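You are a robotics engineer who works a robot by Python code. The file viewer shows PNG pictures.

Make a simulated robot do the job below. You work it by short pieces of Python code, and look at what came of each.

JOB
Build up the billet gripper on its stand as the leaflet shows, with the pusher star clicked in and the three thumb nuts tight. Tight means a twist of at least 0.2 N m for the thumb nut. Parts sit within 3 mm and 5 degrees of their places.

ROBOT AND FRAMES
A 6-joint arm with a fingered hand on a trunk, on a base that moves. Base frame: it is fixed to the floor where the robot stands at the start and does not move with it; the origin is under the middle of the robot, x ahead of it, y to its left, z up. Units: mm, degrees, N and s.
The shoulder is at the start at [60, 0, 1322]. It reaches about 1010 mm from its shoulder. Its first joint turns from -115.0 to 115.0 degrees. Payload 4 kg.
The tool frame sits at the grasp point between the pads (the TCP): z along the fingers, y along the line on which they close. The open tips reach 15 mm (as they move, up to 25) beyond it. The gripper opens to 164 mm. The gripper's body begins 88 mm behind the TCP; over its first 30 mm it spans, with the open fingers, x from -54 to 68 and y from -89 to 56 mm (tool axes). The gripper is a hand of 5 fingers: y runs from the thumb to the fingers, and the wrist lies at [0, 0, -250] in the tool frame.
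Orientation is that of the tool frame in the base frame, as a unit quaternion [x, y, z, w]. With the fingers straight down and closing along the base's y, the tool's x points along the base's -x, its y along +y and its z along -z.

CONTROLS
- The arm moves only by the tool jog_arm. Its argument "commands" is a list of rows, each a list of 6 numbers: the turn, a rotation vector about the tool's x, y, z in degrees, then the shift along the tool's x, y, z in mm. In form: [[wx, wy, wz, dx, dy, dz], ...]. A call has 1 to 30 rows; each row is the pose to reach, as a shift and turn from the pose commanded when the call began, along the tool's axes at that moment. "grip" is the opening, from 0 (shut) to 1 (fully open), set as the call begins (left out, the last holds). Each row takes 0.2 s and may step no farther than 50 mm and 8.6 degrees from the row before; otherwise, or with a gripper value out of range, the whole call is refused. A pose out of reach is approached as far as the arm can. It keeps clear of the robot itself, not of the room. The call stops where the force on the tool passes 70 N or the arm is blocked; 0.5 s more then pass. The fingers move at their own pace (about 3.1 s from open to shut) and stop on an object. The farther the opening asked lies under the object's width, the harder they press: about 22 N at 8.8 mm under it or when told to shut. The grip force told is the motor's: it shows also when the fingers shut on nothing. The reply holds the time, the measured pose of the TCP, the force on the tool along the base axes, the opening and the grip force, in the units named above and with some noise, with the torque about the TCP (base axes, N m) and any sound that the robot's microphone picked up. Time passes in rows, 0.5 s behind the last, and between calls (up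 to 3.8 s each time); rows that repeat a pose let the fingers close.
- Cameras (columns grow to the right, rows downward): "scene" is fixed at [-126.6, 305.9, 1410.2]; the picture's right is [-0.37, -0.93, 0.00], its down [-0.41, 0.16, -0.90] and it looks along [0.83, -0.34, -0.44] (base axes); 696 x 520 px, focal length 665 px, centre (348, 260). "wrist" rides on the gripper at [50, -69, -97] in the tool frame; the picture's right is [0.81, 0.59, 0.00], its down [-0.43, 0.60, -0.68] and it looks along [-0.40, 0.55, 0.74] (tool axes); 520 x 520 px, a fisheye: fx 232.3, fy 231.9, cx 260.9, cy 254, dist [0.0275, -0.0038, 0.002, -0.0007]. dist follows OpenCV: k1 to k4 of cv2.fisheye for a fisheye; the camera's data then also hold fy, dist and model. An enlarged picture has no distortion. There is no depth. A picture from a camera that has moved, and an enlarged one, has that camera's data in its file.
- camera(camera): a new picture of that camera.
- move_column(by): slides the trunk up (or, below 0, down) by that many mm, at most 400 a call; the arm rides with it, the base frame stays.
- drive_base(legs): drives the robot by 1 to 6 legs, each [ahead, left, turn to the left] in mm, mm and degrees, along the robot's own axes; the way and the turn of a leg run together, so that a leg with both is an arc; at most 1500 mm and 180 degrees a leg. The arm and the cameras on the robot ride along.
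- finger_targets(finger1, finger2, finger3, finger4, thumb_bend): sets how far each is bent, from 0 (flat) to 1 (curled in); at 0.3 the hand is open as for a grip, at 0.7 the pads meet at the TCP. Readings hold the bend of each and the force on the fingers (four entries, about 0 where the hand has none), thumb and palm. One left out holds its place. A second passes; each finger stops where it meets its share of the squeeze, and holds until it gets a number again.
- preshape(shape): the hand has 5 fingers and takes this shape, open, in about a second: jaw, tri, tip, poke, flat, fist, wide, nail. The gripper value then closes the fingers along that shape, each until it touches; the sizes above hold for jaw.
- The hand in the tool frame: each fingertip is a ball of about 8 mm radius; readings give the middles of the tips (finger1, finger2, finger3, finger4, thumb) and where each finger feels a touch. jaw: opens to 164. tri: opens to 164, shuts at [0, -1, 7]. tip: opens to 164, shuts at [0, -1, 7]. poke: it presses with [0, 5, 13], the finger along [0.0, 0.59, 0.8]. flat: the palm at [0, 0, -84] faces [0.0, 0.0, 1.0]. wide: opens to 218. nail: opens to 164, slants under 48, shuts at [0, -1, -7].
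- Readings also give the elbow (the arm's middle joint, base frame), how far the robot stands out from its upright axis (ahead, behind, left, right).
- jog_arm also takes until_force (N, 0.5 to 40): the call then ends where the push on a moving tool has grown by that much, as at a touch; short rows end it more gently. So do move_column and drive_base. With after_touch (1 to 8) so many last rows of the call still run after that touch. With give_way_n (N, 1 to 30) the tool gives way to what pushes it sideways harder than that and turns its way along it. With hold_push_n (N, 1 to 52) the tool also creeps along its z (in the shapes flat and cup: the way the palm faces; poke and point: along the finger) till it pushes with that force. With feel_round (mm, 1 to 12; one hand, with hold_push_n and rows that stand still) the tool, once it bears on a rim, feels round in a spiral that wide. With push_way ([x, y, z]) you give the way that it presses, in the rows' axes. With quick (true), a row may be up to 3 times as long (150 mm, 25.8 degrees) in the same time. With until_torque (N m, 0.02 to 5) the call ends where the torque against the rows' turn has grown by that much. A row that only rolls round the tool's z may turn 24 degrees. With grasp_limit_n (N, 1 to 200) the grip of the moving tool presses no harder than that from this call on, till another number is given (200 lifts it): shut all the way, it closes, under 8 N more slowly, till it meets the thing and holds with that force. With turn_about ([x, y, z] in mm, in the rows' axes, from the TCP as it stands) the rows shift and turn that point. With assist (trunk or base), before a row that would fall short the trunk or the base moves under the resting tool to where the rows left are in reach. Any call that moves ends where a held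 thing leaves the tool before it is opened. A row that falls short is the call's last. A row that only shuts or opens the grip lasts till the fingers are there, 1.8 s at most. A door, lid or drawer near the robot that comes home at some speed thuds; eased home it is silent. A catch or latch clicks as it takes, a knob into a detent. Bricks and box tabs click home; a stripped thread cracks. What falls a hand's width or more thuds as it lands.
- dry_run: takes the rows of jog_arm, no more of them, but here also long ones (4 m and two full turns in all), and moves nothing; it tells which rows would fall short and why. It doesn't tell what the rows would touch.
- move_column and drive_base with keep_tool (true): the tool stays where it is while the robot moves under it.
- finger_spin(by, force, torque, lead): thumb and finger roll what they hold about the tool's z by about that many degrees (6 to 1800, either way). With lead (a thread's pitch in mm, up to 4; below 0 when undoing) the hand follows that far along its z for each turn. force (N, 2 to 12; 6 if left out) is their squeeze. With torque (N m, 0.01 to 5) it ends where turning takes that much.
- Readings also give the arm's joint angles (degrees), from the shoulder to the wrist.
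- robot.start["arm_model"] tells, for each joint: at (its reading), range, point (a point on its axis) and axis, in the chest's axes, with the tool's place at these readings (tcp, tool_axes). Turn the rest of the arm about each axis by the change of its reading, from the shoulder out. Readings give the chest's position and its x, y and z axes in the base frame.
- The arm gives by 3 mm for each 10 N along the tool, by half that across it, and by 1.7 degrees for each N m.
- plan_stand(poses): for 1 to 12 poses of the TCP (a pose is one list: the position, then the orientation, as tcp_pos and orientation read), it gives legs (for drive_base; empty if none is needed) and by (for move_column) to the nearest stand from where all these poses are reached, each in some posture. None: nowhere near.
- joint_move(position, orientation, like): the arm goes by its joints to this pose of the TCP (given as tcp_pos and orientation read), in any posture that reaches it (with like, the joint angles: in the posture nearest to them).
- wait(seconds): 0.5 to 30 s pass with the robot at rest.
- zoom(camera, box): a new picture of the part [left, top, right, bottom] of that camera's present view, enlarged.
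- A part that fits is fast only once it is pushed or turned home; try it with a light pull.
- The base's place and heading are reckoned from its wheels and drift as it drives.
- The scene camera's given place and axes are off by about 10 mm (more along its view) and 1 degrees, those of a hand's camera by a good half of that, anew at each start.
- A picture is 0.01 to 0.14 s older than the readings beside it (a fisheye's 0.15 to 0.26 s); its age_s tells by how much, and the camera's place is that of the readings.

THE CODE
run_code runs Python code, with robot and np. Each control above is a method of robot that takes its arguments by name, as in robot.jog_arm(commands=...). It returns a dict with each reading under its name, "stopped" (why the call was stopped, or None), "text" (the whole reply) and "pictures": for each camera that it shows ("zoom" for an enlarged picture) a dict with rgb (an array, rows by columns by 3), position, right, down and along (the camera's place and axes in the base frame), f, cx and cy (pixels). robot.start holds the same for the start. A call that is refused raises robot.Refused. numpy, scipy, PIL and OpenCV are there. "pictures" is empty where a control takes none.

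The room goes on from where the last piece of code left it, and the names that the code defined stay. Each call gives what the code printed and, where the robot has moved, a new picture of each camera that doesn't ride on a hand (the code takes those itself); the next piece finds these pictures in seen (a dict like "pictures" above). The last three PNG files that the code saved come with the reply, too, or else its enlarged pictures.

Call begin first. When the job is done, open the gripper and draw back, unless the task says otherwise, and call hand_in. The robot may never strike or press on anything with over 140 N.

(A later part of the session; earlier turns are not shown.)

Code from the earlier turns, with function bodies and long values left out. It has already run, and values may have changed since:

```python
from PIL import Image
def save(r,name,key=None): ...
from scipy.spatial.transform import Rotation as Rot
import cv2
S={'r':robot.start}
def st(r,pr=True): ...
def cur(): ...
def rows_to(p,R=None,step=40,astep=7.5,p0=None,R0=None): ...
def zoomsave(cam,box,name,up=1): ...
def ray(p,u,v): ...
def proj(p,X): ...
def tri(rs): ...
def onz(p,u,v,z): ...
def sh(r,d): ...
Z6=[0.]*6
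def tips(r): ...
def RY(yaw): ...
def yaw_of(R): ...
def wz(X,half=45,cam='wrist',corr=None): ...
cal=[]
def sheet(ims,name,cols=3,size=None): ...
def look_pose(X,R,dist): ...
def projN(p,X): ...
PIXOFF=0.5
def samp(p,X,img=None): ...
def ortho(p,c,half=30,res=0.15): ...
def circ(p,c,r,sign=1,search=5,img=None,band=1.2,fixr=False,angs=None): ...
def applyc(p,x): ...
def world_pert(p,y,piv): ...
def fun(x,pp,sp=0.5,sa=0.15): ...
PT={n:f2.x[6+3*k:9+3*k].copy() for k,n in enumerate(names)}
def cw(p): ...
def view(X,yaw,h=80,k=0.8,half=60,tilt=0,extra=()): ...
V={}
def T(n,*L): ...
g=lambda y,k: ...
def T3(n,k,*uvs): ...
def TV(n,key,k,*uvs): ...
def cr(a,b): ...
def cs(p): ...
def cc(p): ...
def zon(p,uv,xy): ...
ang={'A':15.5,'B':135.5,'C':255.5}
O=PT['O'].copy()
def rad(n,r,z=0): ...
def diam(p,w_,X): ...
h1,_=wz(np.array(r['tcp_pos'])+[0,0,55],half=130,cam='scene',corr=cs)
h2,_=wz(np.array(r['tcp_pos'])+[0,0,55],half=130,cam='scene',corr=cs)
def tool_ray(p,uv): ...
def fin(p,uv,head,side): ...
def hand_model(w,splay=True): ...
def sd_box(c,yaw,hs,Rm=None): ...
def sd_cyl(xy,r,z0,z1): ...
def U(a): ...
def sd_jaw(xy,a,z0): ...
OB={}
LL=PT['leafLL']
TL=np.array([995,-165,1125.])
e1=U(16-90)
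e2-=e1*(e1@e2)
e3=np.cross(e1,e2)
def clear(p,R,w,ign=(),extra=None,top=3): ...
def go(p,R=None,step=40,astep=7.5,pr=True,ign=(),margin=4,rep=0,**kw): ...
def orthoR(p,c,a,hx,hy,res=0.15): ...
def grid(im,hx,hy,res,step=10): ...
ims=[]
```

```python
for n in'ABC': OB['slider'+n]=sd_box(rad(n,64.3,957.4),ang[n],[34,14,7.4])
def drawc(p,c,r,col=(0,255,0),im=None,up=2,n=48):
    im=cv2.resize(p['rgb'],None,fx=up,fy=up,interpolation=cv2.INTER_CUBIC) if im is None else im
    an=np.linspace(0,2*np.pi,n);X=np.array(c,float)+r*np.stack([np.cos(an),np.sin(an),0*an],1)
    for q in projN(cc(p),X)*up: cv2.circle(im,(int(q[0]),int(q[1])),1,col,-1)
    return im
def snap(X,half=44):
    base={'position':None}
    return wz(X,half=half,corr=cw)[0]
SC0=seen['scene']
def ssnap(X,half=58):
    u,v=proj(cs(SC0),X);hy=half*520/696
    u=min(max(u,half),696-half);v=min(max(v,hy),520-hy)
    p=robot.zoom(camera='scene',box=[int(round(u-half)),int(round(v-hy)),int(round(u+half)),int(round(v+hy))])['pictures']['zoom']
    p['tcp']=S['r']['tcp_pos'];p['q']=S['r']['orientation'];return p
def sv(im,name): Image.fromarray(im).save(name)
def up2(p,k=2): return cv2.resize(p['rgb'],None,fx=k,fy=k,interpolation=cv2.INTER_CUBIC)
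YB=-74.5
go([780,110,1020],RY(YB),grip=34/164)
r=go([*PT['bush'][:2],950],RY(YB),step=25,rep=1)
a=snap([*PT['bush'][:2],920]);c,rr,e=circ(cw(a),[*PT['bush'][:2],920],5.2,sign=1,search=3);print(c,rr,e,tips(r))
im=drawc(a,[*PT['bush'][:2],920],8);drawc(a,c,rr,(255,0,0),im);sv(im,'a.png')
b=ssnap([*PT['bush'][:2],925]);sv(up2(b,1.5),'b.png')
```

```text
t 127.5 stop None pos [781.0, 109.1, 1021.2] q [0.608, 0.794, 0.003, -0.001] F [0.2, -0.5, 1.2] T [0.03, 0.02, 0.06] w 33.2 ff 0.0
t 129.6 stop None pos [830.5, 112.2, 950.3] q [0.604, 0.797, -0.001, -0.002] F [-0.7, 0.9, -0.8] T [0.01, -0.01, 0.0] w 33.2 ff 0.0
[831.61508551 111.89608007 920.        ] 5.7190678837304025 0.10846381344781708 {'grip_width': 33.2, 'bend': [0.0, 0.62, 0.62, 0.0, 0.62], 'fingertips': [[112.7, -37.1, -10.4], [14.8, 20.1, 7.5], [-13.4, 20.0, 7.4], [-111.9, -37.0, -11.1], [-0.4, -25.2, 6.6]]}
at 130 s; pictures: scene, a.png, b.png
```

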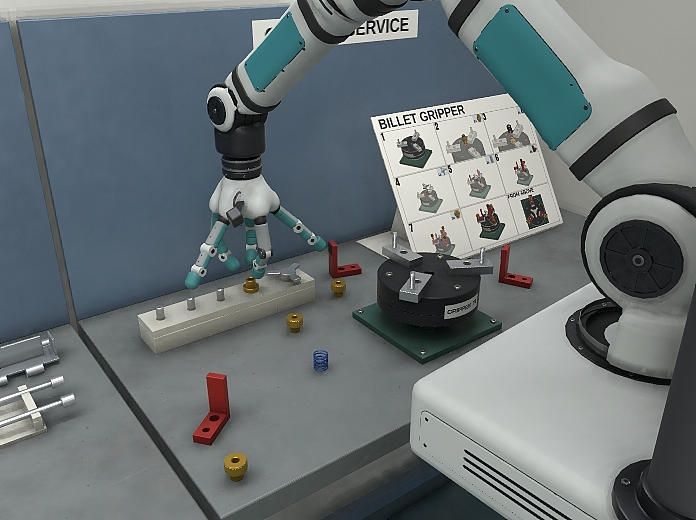

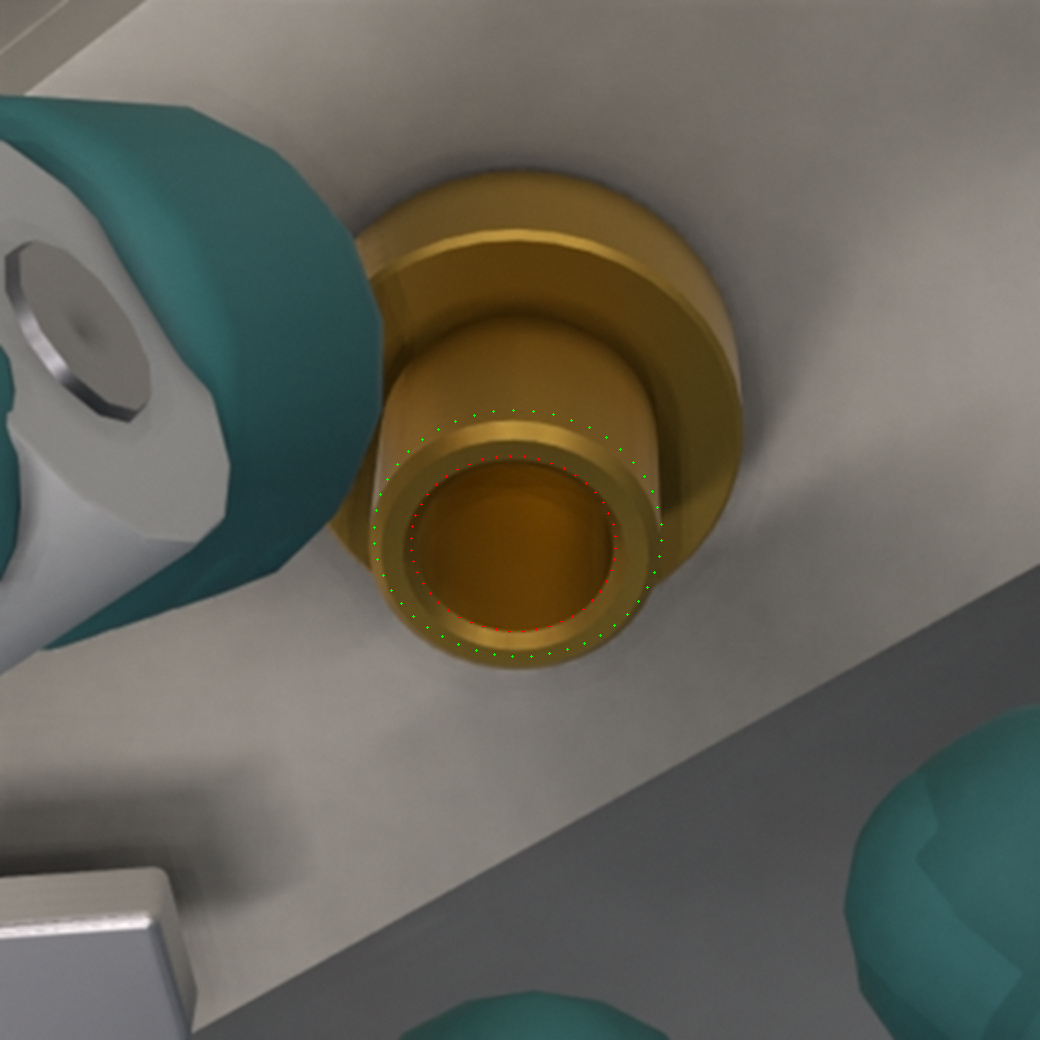

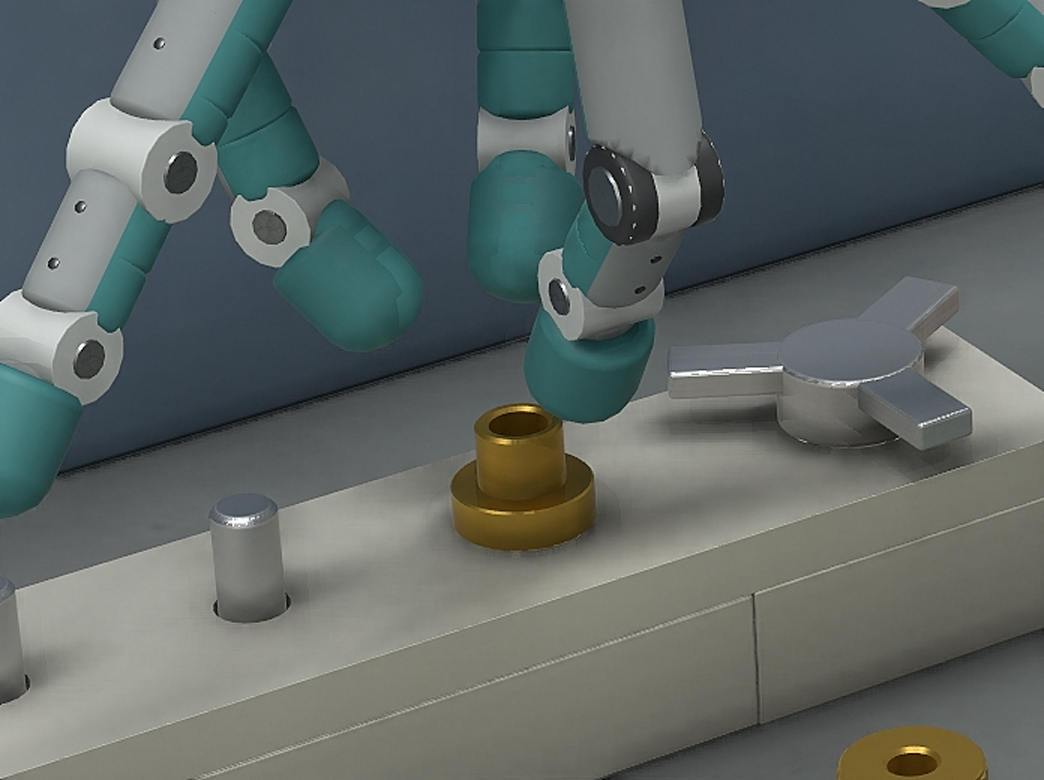

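```python
r=go([831.6,112.2,922.8],RY(YB),step=10,ign=['bush'],rep=1,margin=2)
r=st(robot.jog_arm(commands=[Z6]*3,grip=0.0,grasp_limit_n=14));print(r['text'])
a=snap([*PT['bush'][:2],915]);im=drawc(a,[*PT['bush'][:2],920],8);sv(im,'a.png')
b=ssnap([*PT['bush'][:2],925]);sv(up2(b,1.5),'b.png')
```

```text
t 130.7 stop None pos [831.6, 112.8, 920.9] q [0.603, 0.798, -0.002, 0.002] F [0.3, -0.7, -0.1] T [0.04, 0.01, 0.02] w 33.2 ff 0.0
t 132.8 stop None pos [831.2, 112.8, 923.5] q [0.603, 0.798, -0.002, 0.003] F [0.0, -0.1, 2.7] T [0.01, -0.03, 0.04] w 9.9 ff 13.7
clock: 132.8
tcp_pos: [831.2, 112.8, 923.5]
orientation: [0.603, 0.798, -0.002, 0.003]
force: [0.0, -0.1, 2.7]
mean force: [0.23, 0.11, 1.35]
ft_torque: [0.01, -0.03, 0.04]
grip_width: 9.9
finger_force: 13.7
shape: tip
bend: [0.2, 0.67, 0.67, 0.19, 0.67]
finger forces: [0.1, 9.3, 8.9, 0.1, 15.4, 0.0]
fingertips: [[97.8, -31.7, 0.7], [6.9, 10.1, 7.6], [-8.0, 11.8, 7.6], [-98.3, -31.7, 1.0], [-0.3, -14.8, 6.8]]
touch: [-, [6.7, 6.7, 11.8], [-6.3, 6.9, 11.6], -, [-0.6, -9.9, 8.2]]
joint angles: [-4.9, 44.7, 0.0, 84.7, -0.4, 50.4, 9.6]
elbow: [521.8, -30.2, 1401.4]
joints allow a turn about the tool's z of: [160.0, -180.0]
trunk travel left (down, up): [-705.0, 285.0]
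robot x, y, heading: [217.3, -169.5, 20.1]
stands out: [730.0, 351.0, 308.0, 320.0]
chest position: [219.6, -167.4, 1177.9]
chest axes: [[0.9386, 0.3449, -0.0019], [-0.3449, 0.9386, -0.001], [0.0014, 0.0016, 1.0]]
at 133 s; pictures: scene, a.png, b.png
```

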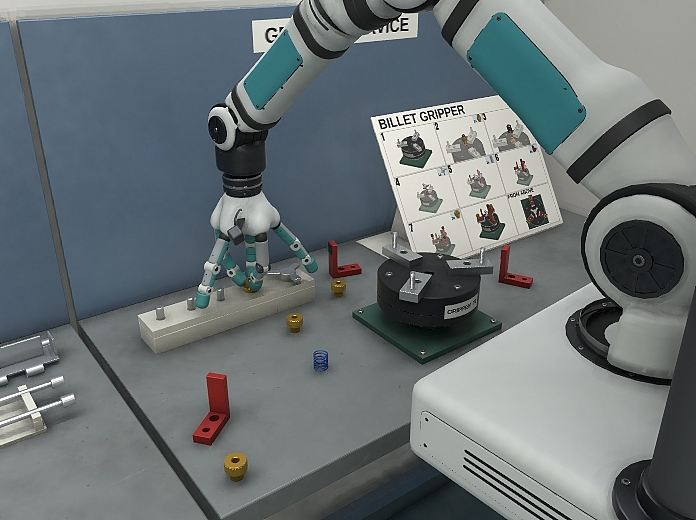

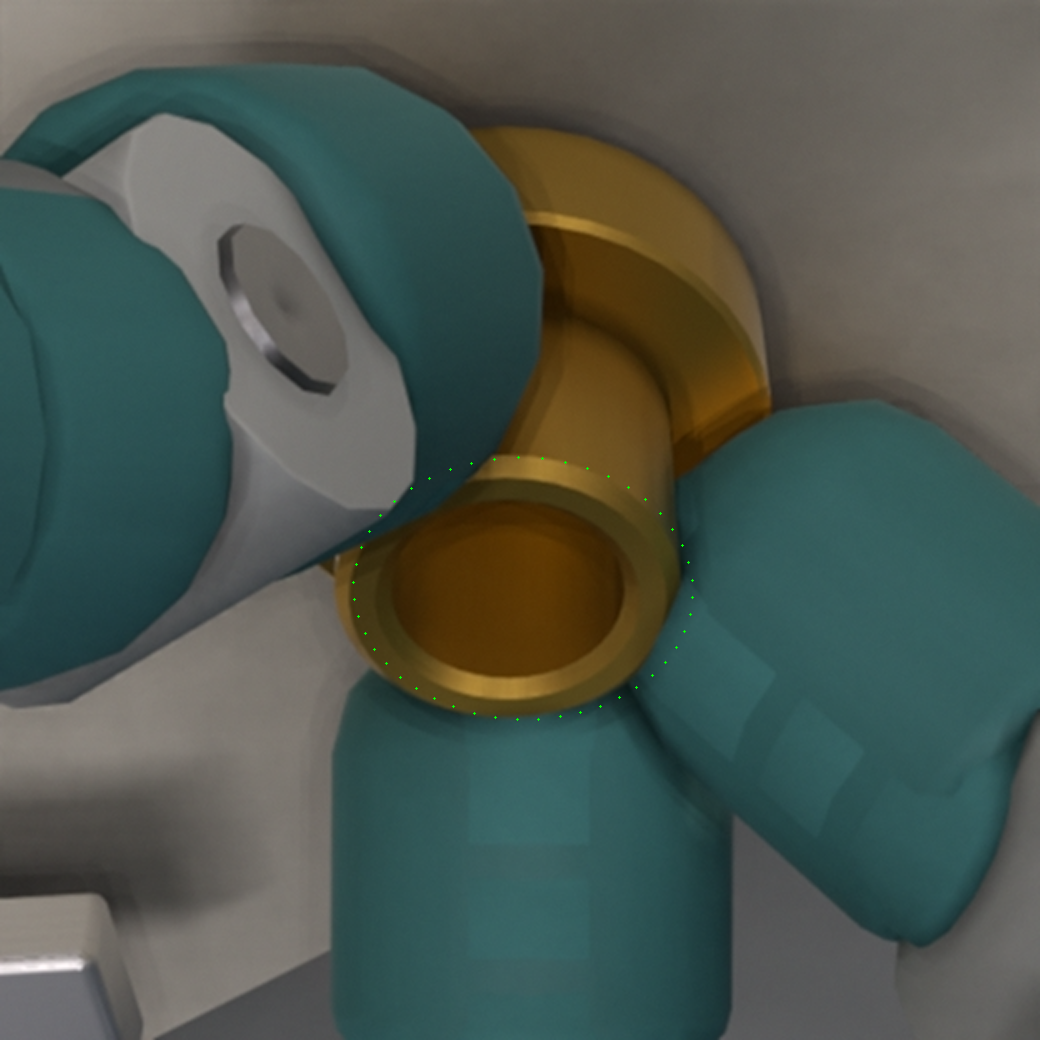

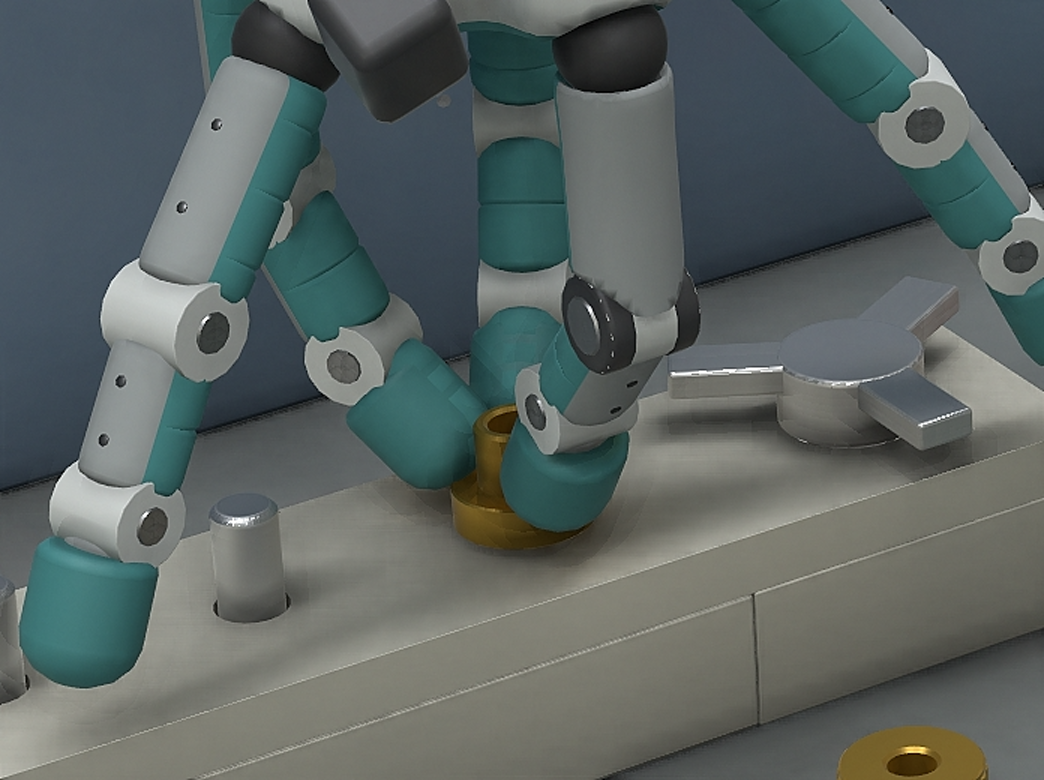

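```python
def lift(h,step=8,**kw):
    n=int(np.ceil(h/step));p,R=cur();d=R.inv().apply([0,0,1.])
    return st(robot.jog_arm(commands=[[0,0,0,*map(float,d*h*i/n)] for i in range(1,n+1)],**kw))
def fr(r): print({k:r.get(k) for k in('bend','finger forces','fingertips','touch')})
r=lift(40,5);fr(r)
a=snap(np.array(r['tcp_pos'])-[0,0,14]);sv(up2(a),'a.png')
b=ssnap(np.array(r['tcp_pos'])-[0,0,14]);sv(up2(b,1.5),'b.png')
```

```text
t 134.9 stop None pos [831.5, 111.9, 962.4] q [0.603, 0.798, -0.002, 0.002] F [-1.3, 1.0, -0.2] T [0.01, 0.02, -0.03] w 9.8 ff 13.9
{'bend': [0.26, 0.67, 0.67, 0.27, 0.67], 'finger forces': [0.0, 8.3, 8.0, 0.0, 15.7, 0.0], 'fingertips': [[89.5, -28.9, 5.4], [6.9, 10.1, 7.6], [-8.0, 11.8, 7.6], [-89.0, -28.7, 5.5], [-0.2, -13.6, 6.3]], 'touch': [None, [5.8, 7.7, 11.3], [-7.2, 7.1, 10.1], None, [0.5, -8.6, 7.9]]}
at 135 s; pictures: scene, a.png, b.png
```

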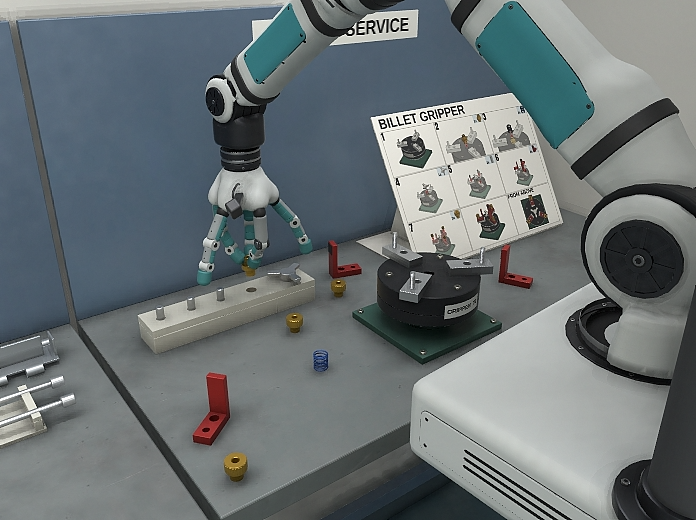

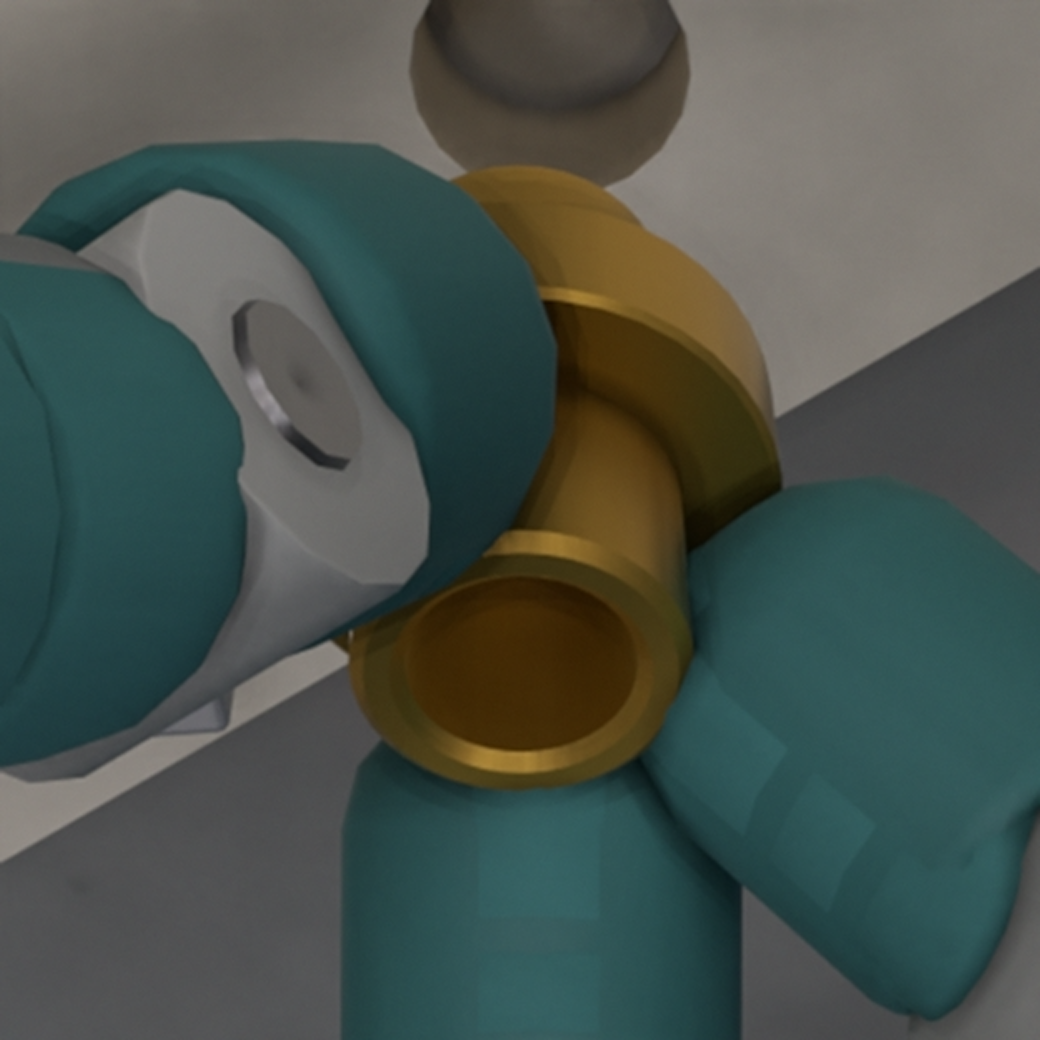

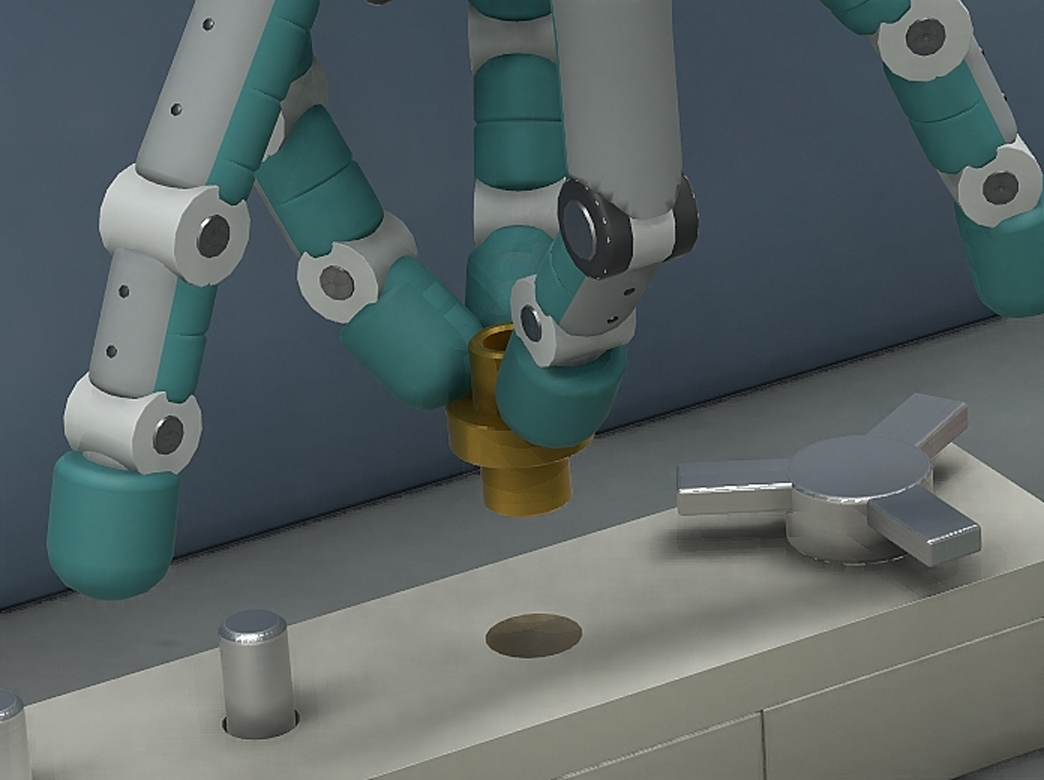

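```python
r=st(robot.wait(seconds=2));fr(r)
r=st(robot.jog_arm(commands=[[0,0,0,0,0,5.*i] for i in range(1,8)],until_force=4));fr(r)
r=st(robot.finger_targets(finger1=0,finger4=0));fr(r)
r=st(robot.wait(seconds=2));fr(r);print(r['text'])
```

```text
t 136.9 stop None pos [831.7, 111.9, 962.4] q [0.603, 0.798, -0.002, 0.002] F [-1.0, -0.4, -0.1] T [-0.04, 0.01, -0.02] w 9.9 ff 14.1
{'bend': [0.27, 0.68, 0.67, 0.27, 0.67], 'finger forces': [0.0, 7.8, 8.4, 0.0, 16.4, 0.0], 'fingertips': [[89.6, -29.7, 5.5], [8.9, 9.8, 7.8], [-8.0, 11.8, 7.6], [-89.0, -28.7, 5.5], [1.1, -13.1, 7.6]], 'touch': [None, [6.4, 5.9, 9.8], [-8.5, 6.5, 12.2], None, [-0.3, -8.4, 8.5]]}
t 138.7 stop None pos [831.6, 112.5, 927.7] q [0.605, 0.797, -0.001, 0.003] F [2.1, -0.5, -0.8] T [0.0, -0.06, 0.02] w 9.9 ff 14.2
{'bend': [0.27, 0.67, 0.67, 0.27, 0.67], 'finger forces': [0.0, 8.3, 9.1, 0.1, 15.5, 0.1], 'fingertips': [[89.6, -29.7, 5.5], [8.9, 9.8, 7.8], [-8.0, 11.8, 7.6], [-89.0, -28.7, 5.5], [1.1, -13.1, 7.6]], 'touch': [None, [6.3, 6.5, 11.5], [-7.9, 7.0, 11.8], None, [0.2, -8.0, 7.0]]}
t 139.6 stop None pos [831.4, 112.5, 927.8] q [0.604, 0.797, -0.001, 0.004] F [1.1, 0.0, -0.8] T [0.01, -0.09, 0.0] w 93.9 ff 13.9
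{'bend': [0.12, 0.67, 0.67, 0.11, 0.67], 'finger forces': [0.0, 7.4, 7.4, 0.0, 12.6, 0.1], 'fingertips': [[105.9, -34.1, -6.2], [8.9, 9.8, 7.8], [-8.0, 11.8, 7.6], [-107.9, -35.4, -6.9], [1.1, -13.1, 7.6]], 'touch': [None, [5.3, 6.0, 9.9], [-7.3, 7.9, 11.1], None, [0.0, -9.2, 7.4]]}
t 141.6 stop None pos [831.4, 112.4, 927.8] q [0.604, 0.797, -0.001, 0.004] F [2.4, 0.5, -0.2] T [0.04, -0.06, 0.01] w 97.0 ff 13.4
{'bend': [0.1, 0.67, 0.67, 0.09, 0.67], 'finger forces': [0.1, 7.5, 7.4, 0.1, 12.5, 0.0], 'fingertips': [[108.9, -35.3, -8.6], [8.9, 9.8, 7.8], [-8.0, 11.8, 7.6], [-110.2, -35.5, -8.9], [1.1, -13.1, 7.6]], 'touch': [None, [5.7, 5.7, 9.8], [-6.9, 6.9, 11.2], None, [-0.1, -9.3, 6.4]]}
clock: 141.6
tcp_pos: [831.4, 112.4, 927.8]
orientation: [0.604, 0.797, -0.001, 0.004]
force: [2.4, 0.5, -0.2]
mean force: [1.89, 0.49, -0.25]
ft_torque: [0.04, -0.06, 0.01]
grip_width: 97.0
finger_force: 13.4
shape: fingers
bend: [0.1, 0.67, 0.67, 0.09, 0.67]
finger forces: [0.1, 7.5, 7.4, 0.1, 12.5, 0.0]
fingertips: [[108.9, -35.3, -8.6], [8.9, 9.8, 7.8], [-8.0, 11.8, 7.6], [-110.2, -35.5, -8.9], [1.1, -13.1, 7.6]]
touch: [-, [5.7, 5.7, 9.8], [-6.9, 6.9, 11.2], -, [-0.1, -9.3, 6.4]]
joint angles: [-4.9, 44.2, 0.0, 84.8, -0.4, 50.8, 9.6]
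elbow: [518.7, -36.3, 1402.8]
trunk travel left (down, up): [-705.0, 285.0]
robot x, y, heading: [217.3, -169.5, 20.1]
stands out: [730.0, 351.0, 308.0, 320.0]
chest position: [220.0, -167.3, 1177.9]
chest axes: [[0.9386, 0.3449, -0.0023], [-0.3449, 0.9386, -0.001], [0.0018, 0.0017, 1.0]]
at 142 s; pictures: scene
```

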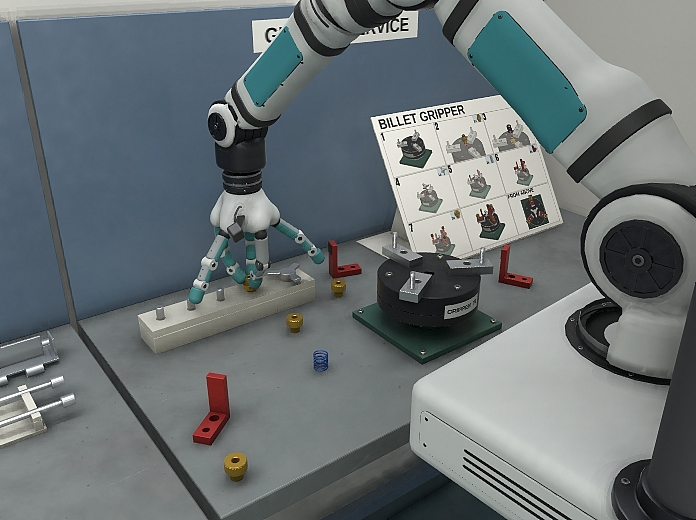

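```python
def hand_model(w=None,outer=None):
    S_=[];ft=np.array(S['r']['fingertips'])
    def fing(head,rho):
        e=np.array([np.cos(np.radians(head)),np.sin(np.radians(head)),0])
        tab=np.array([[5,49,-41,28,-9,6.5],[21,53,-42,38,-11,6.5],[90,72,-47,86,-16,6.5],[103,76,-51,95,-22,0.7],[118,81,-55,104,-29,-10]])
        v=[np.interp(rho,tab[:,0],tab[:,k]) for k in range(1,6)]
        P=[e*a+[0,0,b] for a,b in[(46,-89),v[0:2],v[2:4],(rho,v[4])]];rad_=[11,12,11,8.5 if rho<60 else 11]
        for k in range(3):
            for t in np.linspace(0,1,6)[:-1]: S_.append((*(P[k]*(1-t)+P[k+1]*t),rad_[k]*(1-t)+rad_[k+1]*t))
        S_.append((*P[-1],rad_[-1]))
    rh=np.linalg.norm(ft[:,:2],axis=1)
    for h,k in((-90,4),(54,1),(126,2)): fing(h,rh[k] if w is None else 8+w/2)
    for h,k in((-18,0),(198,3)): fing(h,rh[k] if outer is None else outer)
    S_+=[(56,-78,-108,26),(0,0,-170,45),(0,0,-230,55)]+[(42*np.cos(a),42*np.sin(a),-102,18) for a in np.radians([-90,-18,54,126,198])]
    return np.array(S_)
def clear(p,R,w=None,ign=(),extra=None,top=3,outer=None):
    H=hand_model(w,outer)
    if extra is not None: H=np.vstack([H,extra])
    P=R.apply(H[:,:3])+p
    return sorted((round(float((f(P)-H[:,3]).min()),1),n) for n,f in OB.items() if n not in ign)[:top]
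def go(p,R=None,step=40,astep=7.5,pr=True,ign=(),margin=4,rep=0,**kw):
    p=np.array(p,float);p0,R0_=cur();R=R0_ if R is None else R
    rows=rows_to(p,R,step,astep);assert len(rows)<=30-rep,len(rows)
    ws=[None]+([kw['grip']*164] if 'grip' in kw else [])
    c0=min(clear(p0,R0_,x,ign,S['extra'])[0][0] for x in ws)
    last=np.array(rows[-1])
    for t in np.linspace(0,1,3*len(rows)+2)[1:]:
        for x in ws:
            c=clear(p0+R0_.apply(last[3:]*t),R0_*Rot.from_rotvec(last[:3]*t,degrees=True),x,ign,S['extra'])
            if c[0][0]<min(margin,c0-0.5): raise RuntimeError(f'clearance {c} at t={t:.2f}')
    r=st(robot.jog_arm(commands=rows+[rows[-1]]*rep,**kw),pr)
    if r['stopped'] or np.linalg.norm(np.array(r['tcp_pos'])-p)>5:
        print('!!',r['text'].split('tcp_pos')[0],r['stopped'],r['tcp_pos'])
        if not any(k in kw for k in('until_force','hold_push_n','give_way_n','until_torque')): raise RuntimeError('short')
    return r
del OB['bush']
r=lift(60,8)
S['extra']=np.array([[0,0,20,13],[0,0,27,8]])
go([820,90,1045],RY(YB),step=25)
go([*O[:2],1045],RY(YB),step=30)
r=go([*O[:2],992],RY(YB),step=15,rep=2);fr(r)
a=snap([*O[:2],962]);sv(drawc(a,O,8.6),'a.png')
b=ssnap([*O[:2],970]);sv(drawc(b,O,8.6),'b.png')
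```

```text
t 143.6 stop None pos [831.4, 112.2, 988.0] q [0.604, 0.797, -0.002, 0.003] F [-0.2, -0.5, -0.7] T [-0.01, -0.02, 0.02] w 97.0 ff 13.7
t 144.7 stop None pos [820.5, 89.4, 1045.1] q [0.608, 0.794, 0.003, -0.002] F [0.0, 0.2, 0.4] T [0.0, 0.0, 0.0] w 97.0 ff 13.9
t 146.0 stop stopped in row 5: the held thing left the tool; the commanded pose is now the measured one pos [774.6, 5.0, 1044.3] q [0.603, 0.798, 0.001, -0.001] F [-0.3, -1.3, -0.3] T [0.01, -0.01, -0.01] w 101.7 ff 0.0
!! clock: 146.0
 stopped in row 5: the held thing left the tool; the commanded pose is now the measured one [774.6, 5.0, 1044.3]
Traceback (most recent call last):
  File "code35", line 41, in <module>
    go([*O[:2],1045],RY(YB),step=30)
    ~~^^^^^^^^^^^^^^^^^^^^^^^^^^^^^^
  File "code35", line 35, in go
    if not any(k in kw for k in('until_force','hold_push_n','give_way_n','until_torque')): raise RuntimeError('short')
                                                                                           ^^^^^^^^^^^^^^^^^^^^^^^^^^^
RuntimeError: short
at 146 s; pictures: scene
```

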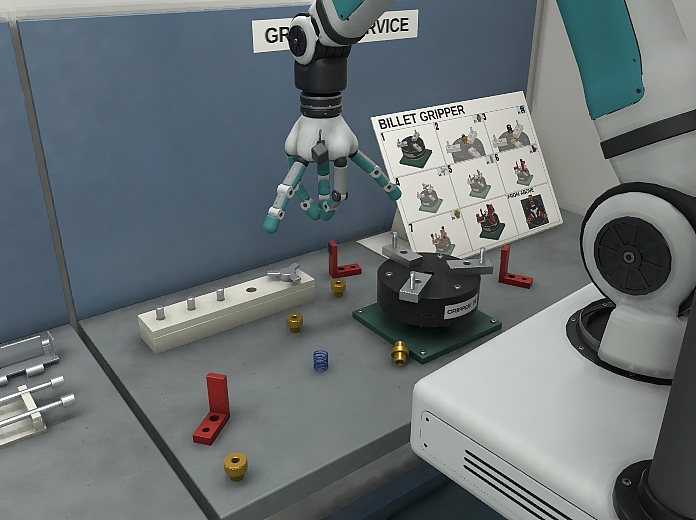

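```python
print(S['r']['text'])
S['extra']=None
r=st(robot.wait(seconds=2));fr(r)
b=ssnap([620,-60,870]);sv(up2(b,1.5),'b.png')
a=snap(np.array(r['tcp_pos'])-[0,0,8]);sv(up2(a),'a.png')
b=ssnap(np.array(r['tcp_pos']));sv(up2(b,1.5),'c.png')
```

```text
clock: 146.0
tcp_pos: [774.6, 5.0, 1044.3]
orientation: [0.603, 0.798, 0.001, -0.001]
force: [-0.3, -1.3, -0.3]
ft_torque: [0.01, -0.01, -0.01]
grip_width: 101.7
finger_force: 0.0
shape: fingers
bend: [0.01, 0.71, 0.71, 0.0, 0.68]
finger forces: [0.0, 0.0, 0.0, 0.1, 0.0, 0.1]
fingertips: [[111.6, -36.1, -9.8], [5.8, 4.1, 5.4], [-6.8, 4.0, 3.7], [-111.8, -36.4, -10.9], [-0.2, -6.1, 3.8]]
joint angles: [3.3, 21.5, 0.0, 102.8, 0.1, 55.6, 0.9]
elbow: [432.8, -101.1, 1490.3]
joints allow a turn about the tool's z of: [170.0, -170.0]
trunk travel left (down, up): [-705.0, 285.0]
robot x, y, heading: [217.4, -169.4, 20.1]
stands out: [640.0, 351.0, 308.0, 320.0]
chest position: [219.8, -167.3, 1177.9]
chest axes: [[0.9387, 0.3448, -0.002], [-0.3448, 0.9387, -0.001], [0.0016, 0.0016, 1.0]]
heard: thud
stopped in row 5: the held thing left the tool; the commanded pose is now the measured one
t 148.6 stop None pos [775.1, 4.6, 1043.7] q [0.603, 0.798, 0.001, -0.001] F [0.8, 0.3, 0.5] T [0.01, 0.01, -0.03] w 101.7 ff 0.0
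{'bend': [0.0, 0.71, 0.71, 0.0, 0.68], 'finger forces': [0.0, 0.1, 0.0, 0.0, 0.1, 0.0], 'fingertips': [[112.4, -35.5, -10.9], [5.6, 3.7, 4.0], [-6.8, 4.0, 3.7], [-111.8, -36.4, -10.9], [-0.2, -6.1, 3.8]], 'touch': None}
at 149 s; pictures: scene, b.png, a.png, c.png
```

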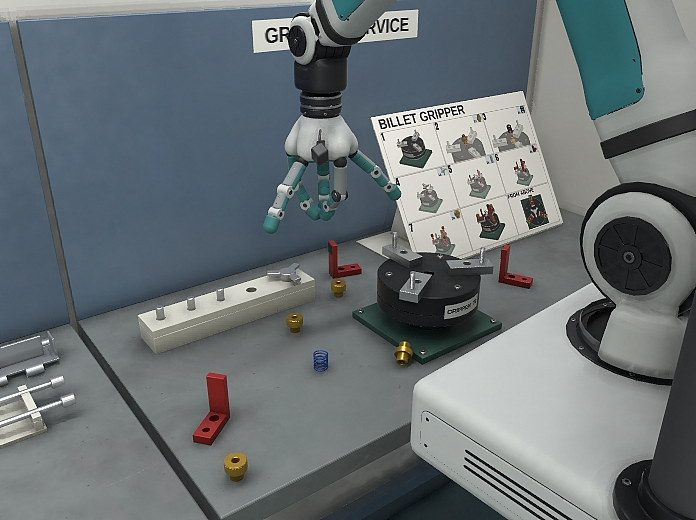

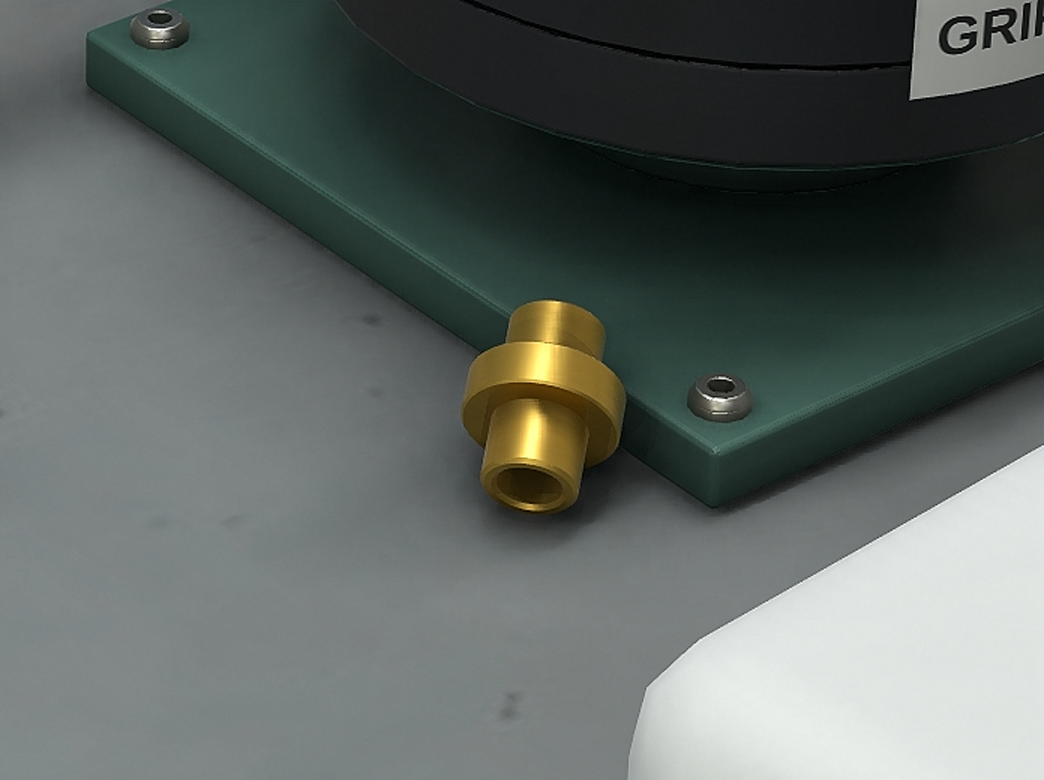

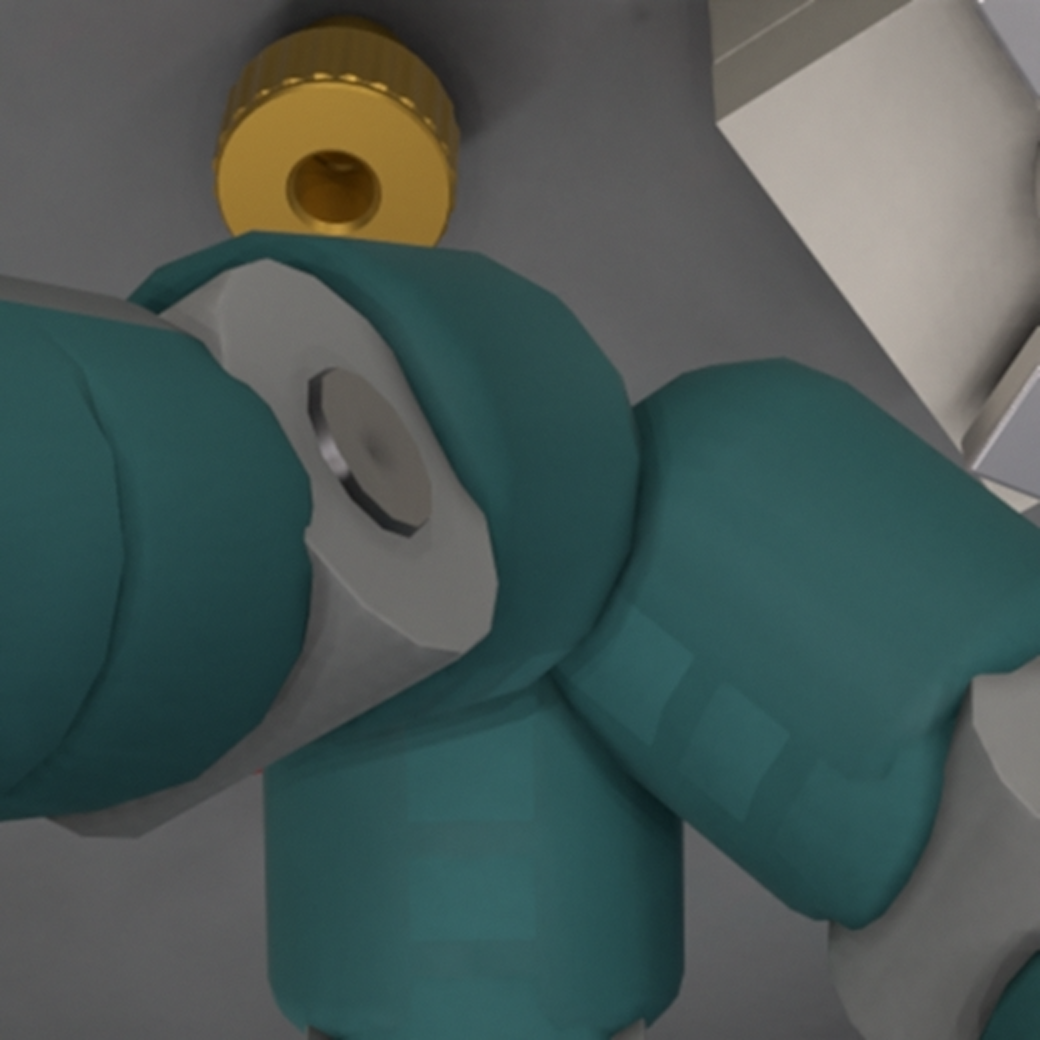

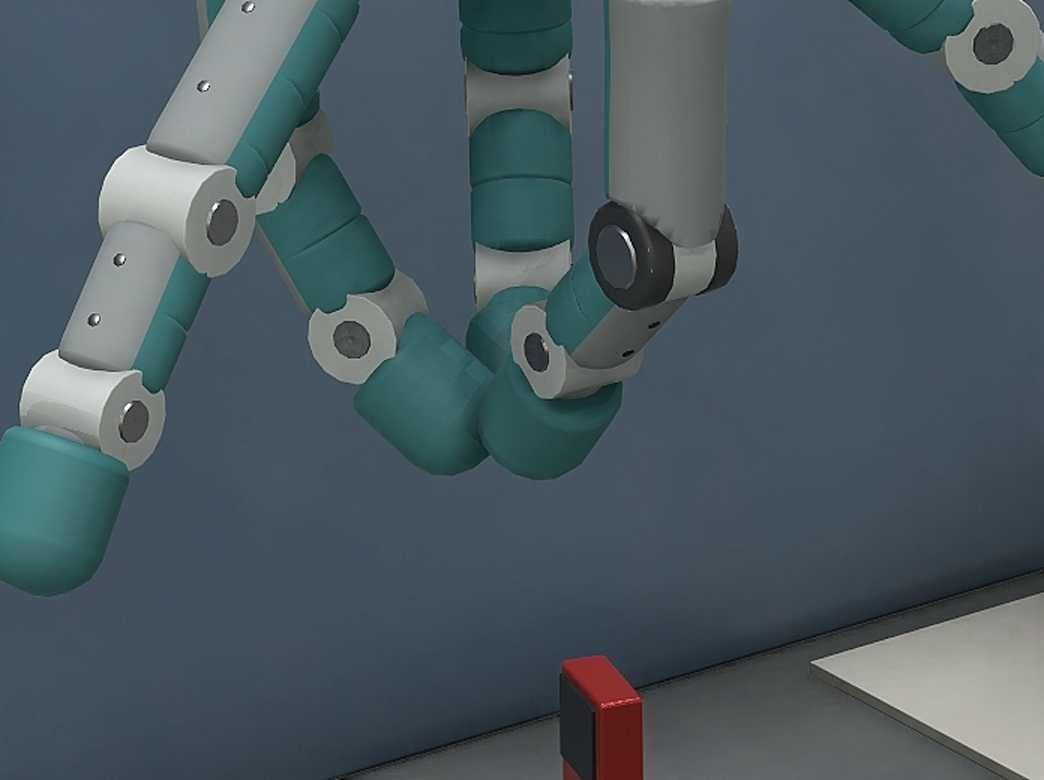

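```python
r=st(robot.preshape(shape='jaw'));fr(r)
r=st(robot.wait(seconds=3))
b=ssnap([620,-60,870]);sv(up2(b,1.5),'b.png')
print(onz(cs(b),543/1.5,403/1.5,873))
ims=[]
for yaw in (-150,-80):
    o,bb=view([600,-65,875],yaw,h=165,k=0.55,half=44);V['bush2',yaw]=(o,bb);ims+=[up2(o[0],1.5)]
sheet(ims,'a.png',2)
```

```text
t 149.5 stop None pos [775.1, 4.6, 1043.7] q [0.603, 0.798, 0.001, -0.001] F [-0.2, -0.3, -0.4] T [0.0, 0.0, 0.0] w 156.4 ff 0.0
{'bend': [0.29, 0.33, 0.32, 0.29, 0.32], 'finger forces': [0.0, 0.0, 0.1, 0.1, 0.0, 0.0], 'fingertips': [[86.7, -28.4, 5.6], [47.9, 66.2, 10.7], [-49.9, 69.5, 8.6], [-87.1, -27.6, 6.2], [0.5, -83.3, 9.8]], 'touch': None}
t 152.6 stop None pos [775.1, 4.6, 1043.7] q [0.603, 0.798, 0.001, -0.001] F [-0.2, -1.1, 0.3] T [-0.01, 0.0, 0.02] w 163.8 ff 0.1
[610.36433535 -59.81228533 873.        ]
at 159 s; pictures: scene, b.png, a.png
```

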